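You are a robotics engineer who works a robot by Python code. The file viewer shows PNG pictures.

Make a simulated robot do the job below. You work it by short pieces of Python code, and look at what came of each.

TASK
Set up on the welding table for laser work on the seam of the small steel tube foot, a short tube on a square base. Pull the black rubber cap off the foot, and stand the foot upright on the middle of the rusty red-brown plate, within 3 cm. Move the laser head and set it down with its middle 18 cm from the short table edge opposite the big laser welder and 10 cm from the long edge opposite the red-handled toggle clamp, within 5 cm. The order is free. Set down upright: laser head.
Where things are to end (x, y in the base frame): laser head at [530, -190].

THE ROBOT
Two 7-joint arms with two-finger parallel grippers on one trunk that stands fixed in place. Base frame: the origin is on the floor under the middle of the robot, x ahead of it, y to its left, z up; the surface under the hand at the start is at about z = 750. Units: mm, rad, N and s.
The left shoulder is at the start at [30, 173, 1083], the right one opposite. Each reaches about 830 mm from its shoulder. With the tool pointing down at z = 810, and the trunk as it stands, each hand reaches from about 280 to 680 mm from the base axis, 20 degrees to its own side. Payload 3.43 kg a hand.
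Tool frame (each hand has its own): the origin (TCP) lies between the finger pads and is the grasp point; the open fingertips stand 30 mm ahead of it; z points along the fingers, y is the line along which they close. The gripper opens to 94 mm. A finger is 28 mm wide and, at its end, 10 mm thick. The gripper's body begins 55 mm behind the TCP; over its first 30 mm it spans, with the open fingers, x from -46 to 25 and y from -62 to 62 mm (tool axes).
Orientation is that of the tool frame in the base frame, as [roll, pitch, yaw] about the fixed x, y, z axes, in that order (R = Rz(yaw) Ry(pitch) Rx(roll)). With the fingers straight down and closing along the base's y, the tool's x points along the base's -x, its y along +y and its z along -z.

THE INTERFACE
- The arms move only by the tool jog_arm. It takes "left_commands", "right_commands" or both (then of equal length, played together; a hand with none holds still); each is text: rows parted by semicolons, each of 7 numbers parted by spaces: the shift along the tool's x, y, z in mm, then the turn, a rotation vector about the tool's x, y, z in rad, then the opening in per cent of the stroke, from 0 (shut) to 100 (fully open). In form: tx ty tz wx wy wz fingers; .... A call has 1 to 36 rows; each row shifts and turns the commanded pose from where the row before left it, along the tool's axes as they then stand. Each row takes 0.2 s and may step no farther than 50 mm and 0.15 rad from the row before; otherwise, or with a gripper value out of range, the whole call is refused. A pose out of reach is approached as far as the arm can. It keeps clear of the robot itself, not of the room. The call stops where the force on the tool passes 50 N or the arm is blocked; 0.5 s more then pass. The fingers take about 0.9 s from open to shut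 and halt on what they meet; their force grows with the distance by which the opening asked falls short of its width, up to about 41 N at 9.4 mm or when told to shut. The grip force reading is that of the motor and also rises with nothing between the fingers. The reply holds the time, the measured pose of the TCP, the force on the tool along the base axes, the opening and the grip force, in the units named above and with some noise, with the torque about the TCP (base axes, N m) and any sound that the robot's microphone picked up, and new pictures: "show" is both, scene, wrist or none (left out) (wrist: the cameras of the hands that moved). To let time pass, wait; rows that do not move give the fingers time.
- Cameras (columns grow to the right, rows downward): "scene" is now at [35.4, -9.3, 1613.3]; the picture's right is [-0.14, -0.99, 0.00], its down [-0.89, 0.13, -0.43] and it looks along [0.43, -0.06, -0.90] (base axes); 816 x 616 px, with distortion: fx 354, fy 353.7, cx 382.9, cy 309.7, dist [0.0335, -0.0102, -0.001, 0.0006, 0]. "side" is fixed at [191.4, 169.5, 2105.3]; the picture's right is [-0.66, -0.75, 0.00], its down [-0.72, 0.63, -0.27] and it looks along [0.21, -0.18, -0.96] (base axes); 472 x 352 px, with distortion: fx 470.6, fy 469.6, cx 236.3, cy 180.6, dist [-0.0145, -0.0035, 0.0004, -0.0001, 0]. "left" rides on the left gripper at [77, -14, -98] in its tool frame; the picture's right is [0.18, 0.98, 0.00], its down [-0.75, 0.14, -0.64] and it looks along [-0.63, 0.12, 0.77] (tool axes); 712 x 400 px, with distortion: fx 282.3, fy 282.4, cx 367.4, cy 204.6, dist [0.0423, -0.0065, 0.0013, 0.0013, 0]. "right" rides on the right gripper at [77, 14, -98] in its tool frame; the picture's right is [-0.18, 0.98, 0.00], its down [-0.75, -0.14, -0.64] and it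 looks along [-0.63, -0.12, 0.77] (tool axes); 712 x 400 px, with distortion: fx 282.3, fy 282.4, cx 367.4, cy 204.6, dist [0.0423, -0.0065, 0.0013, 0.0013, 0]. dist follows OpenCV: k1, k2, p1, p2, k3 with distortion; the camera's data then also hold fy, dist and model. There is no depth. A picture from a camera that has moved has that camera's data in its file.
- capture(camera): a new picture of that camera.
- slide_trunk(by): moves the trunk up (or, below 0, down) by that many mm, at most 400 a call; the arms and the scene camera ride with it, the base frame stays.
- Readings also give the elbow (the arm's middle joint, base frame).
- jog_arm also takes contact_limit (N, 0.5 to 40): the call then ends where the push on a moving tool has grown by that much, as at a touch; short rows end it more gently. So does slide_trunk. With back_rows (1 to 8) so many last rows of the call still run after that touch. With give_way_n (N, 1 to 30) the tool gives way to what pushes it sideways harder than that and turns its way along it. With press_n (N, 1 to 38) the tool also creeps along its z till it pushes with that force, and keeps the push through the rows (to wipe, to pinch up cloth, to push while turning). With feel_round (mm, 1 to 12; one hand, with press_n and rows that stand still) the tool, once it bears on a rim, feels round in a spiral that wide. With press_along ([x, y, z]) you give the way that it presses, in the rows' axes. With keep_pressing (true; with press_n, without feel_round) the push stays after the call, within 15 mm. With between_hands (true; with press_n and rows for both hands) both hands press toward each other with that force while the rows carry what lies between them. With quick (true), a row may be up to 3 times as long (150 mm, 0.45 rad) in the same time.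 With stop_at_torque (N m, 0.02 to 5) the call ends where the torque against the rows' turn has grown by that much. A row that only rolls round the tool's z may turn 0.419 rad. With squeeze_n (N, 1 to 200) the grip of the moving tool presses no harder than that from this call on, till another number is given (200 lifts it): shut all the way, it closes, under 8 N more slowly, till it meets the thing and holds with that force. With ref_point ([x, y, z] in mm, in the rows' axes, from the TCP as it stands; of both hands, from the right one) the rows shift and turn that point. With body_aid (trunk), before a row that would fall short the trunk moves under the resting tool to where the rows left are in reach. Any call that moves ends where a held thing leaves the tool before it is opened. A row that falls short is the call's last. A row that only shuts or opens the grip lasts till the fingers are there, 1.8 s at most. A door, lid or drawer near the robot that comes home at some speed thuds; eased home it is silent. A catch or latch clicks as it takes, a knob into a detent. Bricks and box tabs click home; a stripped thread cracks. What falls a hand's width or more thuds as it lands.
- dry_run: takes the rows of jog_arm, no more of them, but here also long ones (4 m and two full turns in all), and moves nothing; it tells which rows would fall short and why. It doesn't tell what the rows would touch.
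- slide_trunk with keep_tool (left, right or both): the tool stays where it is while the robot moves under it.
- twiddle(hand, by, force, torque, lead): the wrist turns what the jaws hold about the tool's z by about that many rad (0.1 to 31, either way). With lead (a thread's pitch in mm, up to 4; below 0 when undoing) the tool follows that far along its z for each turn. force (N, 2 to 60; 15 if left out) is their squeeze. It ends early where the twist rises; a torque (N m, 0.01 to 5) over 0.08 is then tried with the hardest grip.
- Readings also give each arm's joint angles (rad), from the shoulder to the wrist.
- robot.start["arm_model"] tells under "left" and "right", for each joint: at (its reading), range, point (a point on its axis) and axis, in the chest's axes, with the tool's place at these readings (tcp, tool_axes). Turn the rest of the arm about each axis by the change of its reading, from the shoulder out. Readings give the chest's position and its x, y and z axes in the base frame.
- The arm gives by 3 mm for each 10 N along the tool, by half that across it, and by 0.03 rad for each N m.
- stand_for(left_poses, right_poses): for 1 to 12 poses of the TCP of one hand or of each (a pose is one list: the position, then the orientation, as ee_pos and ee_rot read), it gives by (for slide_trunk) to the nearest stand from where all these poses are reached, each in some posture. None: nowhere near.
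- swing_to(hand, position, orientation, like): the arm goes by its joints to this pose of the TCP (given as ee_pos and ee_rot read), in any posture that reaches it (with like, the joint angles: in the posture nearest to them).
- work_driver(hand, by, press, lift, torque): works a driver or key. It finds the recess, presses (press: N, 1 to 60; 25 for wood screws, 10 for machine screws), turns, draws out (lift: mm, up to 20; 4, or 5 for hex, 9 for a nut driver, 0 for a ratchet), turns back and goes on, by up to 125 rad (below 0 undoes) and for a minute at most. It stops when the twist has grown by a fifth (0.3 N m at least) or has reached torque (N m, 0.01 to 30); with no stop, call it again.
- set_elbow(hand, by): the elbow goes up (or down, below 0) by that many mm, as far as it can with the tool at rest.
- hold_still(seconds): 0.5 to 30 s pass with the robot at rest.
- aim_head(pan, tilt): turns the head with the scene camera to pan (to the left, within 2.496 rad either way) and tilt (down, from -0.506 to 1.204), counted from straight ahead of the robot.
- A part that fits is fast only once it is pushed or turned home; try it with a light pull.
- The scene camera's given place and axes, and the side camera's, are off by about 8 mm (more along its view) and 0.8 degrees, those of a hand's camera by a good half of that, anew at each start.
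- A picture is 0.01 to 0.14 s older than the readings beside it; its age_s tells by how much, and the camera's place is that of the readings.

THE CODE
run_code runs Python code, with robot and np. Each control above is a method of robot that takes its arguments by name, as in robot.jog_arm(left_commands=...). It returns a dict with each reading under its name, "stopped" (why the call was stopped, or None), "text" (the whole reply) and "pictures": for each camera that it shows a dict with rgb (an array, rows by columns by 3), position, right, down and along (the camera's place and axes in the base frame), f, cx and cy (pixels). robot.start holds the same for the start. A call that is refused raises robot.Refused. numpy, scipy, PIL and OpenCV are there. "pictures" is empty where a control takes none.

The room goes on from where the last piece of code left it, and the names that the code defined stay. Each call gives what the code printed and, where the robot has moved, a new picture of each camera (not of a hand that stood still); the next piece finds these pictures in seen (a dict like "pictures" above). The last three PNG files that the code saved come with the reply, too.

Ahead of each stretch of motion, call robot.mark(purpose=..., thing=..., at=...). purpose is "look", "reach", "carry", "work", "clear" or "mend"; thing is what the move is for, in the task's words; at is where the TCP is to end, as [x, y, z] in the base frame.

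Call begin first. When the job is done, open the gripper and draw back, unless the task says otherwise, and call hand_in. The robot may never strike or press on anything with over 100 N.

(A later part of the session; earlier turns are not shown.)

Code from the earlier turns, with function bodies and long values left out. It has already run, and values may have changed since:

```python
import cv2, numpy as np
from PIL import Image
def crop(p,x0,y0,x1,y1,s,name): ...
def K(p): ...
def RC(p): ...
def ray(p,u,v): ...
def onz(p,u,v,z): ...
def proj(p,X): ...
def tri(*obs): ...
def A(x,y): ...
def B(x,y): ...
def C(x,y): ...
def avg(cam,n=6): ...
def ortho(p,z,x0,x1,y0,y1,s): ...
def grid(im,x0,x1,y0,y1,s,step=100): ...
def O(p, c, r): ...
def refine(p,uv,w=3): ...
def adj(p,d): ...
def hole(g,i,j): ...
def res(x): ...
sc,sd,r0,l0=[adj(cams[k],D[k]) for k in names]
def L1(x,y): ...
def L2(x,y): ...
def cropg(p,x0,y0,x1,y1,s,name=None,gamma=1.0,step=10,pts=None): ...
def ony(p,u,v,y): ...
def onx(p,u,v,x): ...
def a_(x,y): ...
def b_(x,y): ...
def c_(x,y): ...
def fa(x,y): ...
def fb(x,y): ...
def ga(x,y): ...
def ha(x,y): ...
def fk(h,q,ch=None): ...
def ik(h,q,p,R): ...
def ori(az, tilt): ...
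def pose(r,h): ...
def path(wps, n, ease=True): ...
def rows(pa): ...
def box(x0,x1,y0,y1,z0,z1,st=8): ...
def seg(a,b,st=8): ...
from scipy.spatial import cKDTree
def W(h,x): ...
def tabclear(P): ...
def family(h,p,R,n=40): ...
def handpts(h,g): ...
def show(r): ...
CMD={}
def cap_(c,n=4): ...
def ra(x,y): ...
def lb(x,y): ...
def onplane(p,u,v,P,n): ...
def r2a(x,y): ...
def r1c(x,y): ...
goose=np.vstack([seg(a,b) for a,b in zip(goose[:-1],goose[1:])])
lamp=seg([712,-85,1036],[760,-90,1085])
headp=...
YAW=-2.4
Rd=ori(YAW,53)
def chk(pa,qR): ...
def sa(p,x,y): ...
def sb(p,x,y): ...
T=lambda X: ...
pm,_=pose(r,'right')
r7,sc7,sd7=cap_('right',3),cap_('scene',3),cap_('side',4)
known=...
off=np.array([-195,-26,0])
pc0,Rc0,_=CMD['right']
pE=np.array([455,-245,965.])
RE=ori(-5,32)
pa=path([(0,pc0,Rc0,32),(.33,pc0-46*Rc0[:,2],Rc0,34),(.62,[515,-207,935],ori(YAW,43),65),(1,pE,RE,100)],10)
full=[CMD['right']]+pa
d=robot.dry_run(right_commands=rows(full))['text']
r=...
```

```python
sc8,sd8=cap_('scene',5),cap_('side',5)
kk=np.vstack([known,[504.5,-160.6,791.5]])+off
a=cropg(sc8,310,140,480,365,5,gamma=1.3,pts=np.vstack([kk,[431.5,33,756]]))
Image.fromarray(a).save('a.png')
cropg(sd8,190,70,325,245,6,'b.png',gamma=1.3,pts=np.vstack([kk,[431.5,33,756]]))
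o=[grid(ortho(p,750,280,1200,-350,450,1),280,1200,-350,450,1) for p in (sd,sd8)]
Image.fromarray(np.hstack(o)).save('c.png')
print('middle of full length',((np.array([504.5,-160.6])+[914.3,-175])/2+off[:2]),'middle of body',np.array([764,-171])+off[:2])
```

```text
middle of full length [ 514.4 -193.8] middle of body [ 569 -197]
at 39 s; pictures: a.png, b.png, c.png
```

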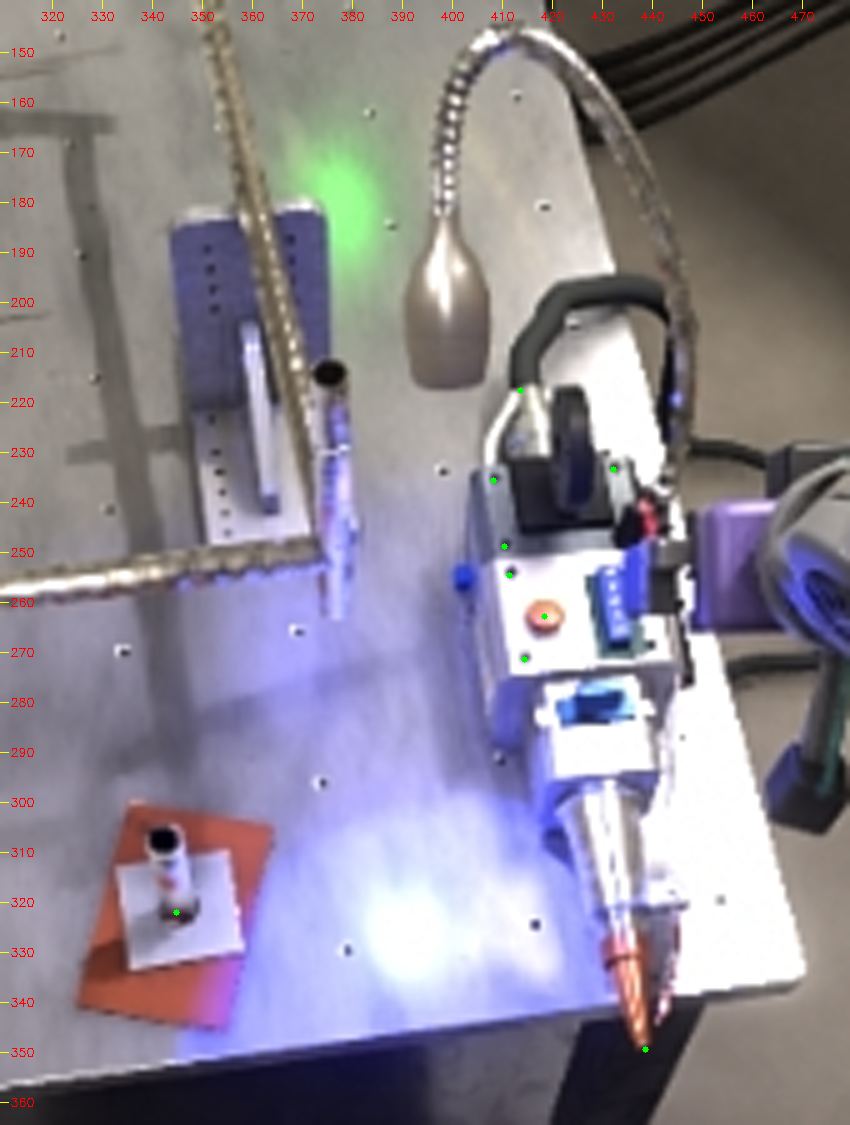

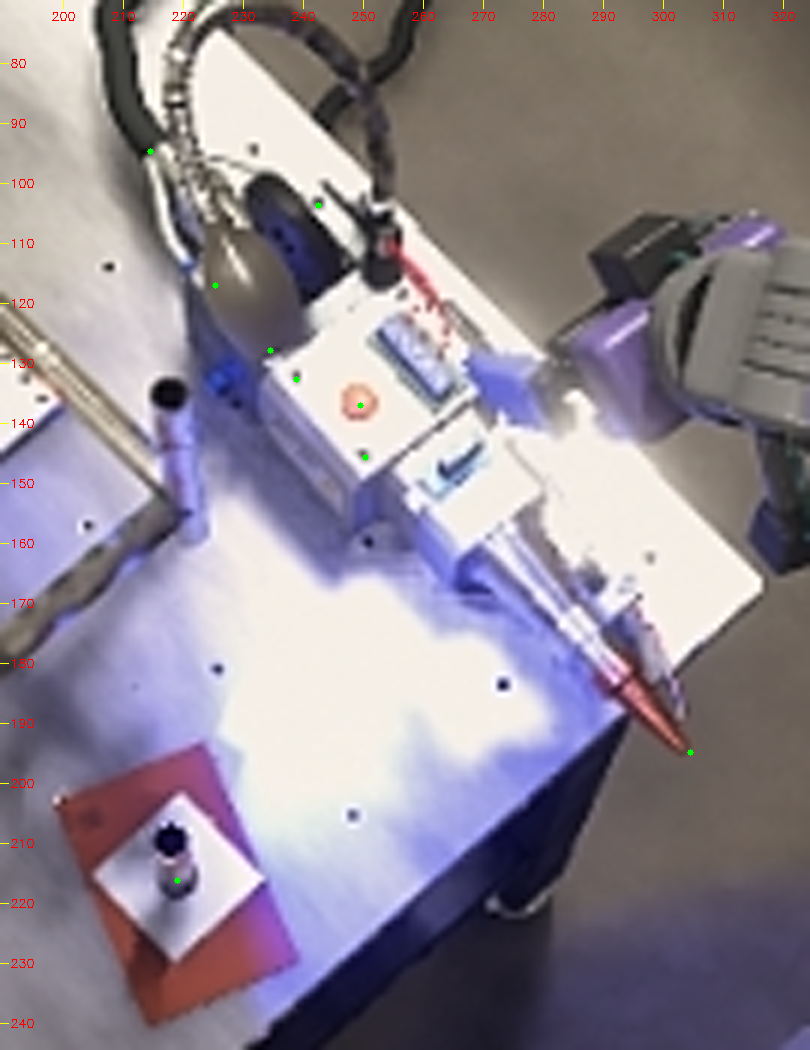

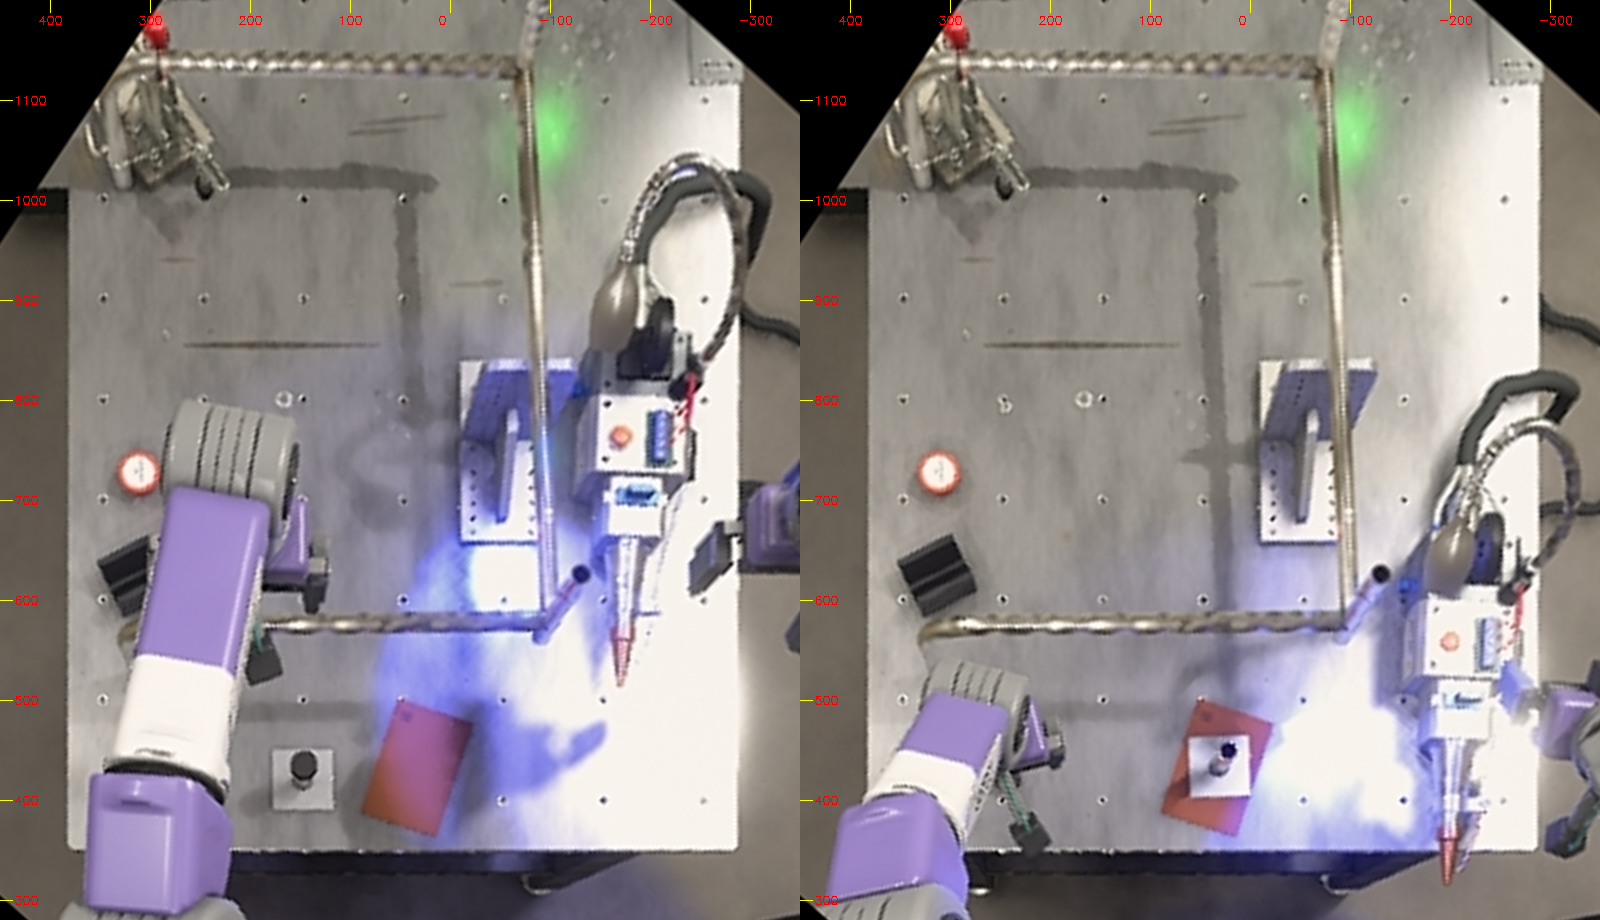

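Request:
hand_in()

```text
Handed in.
```

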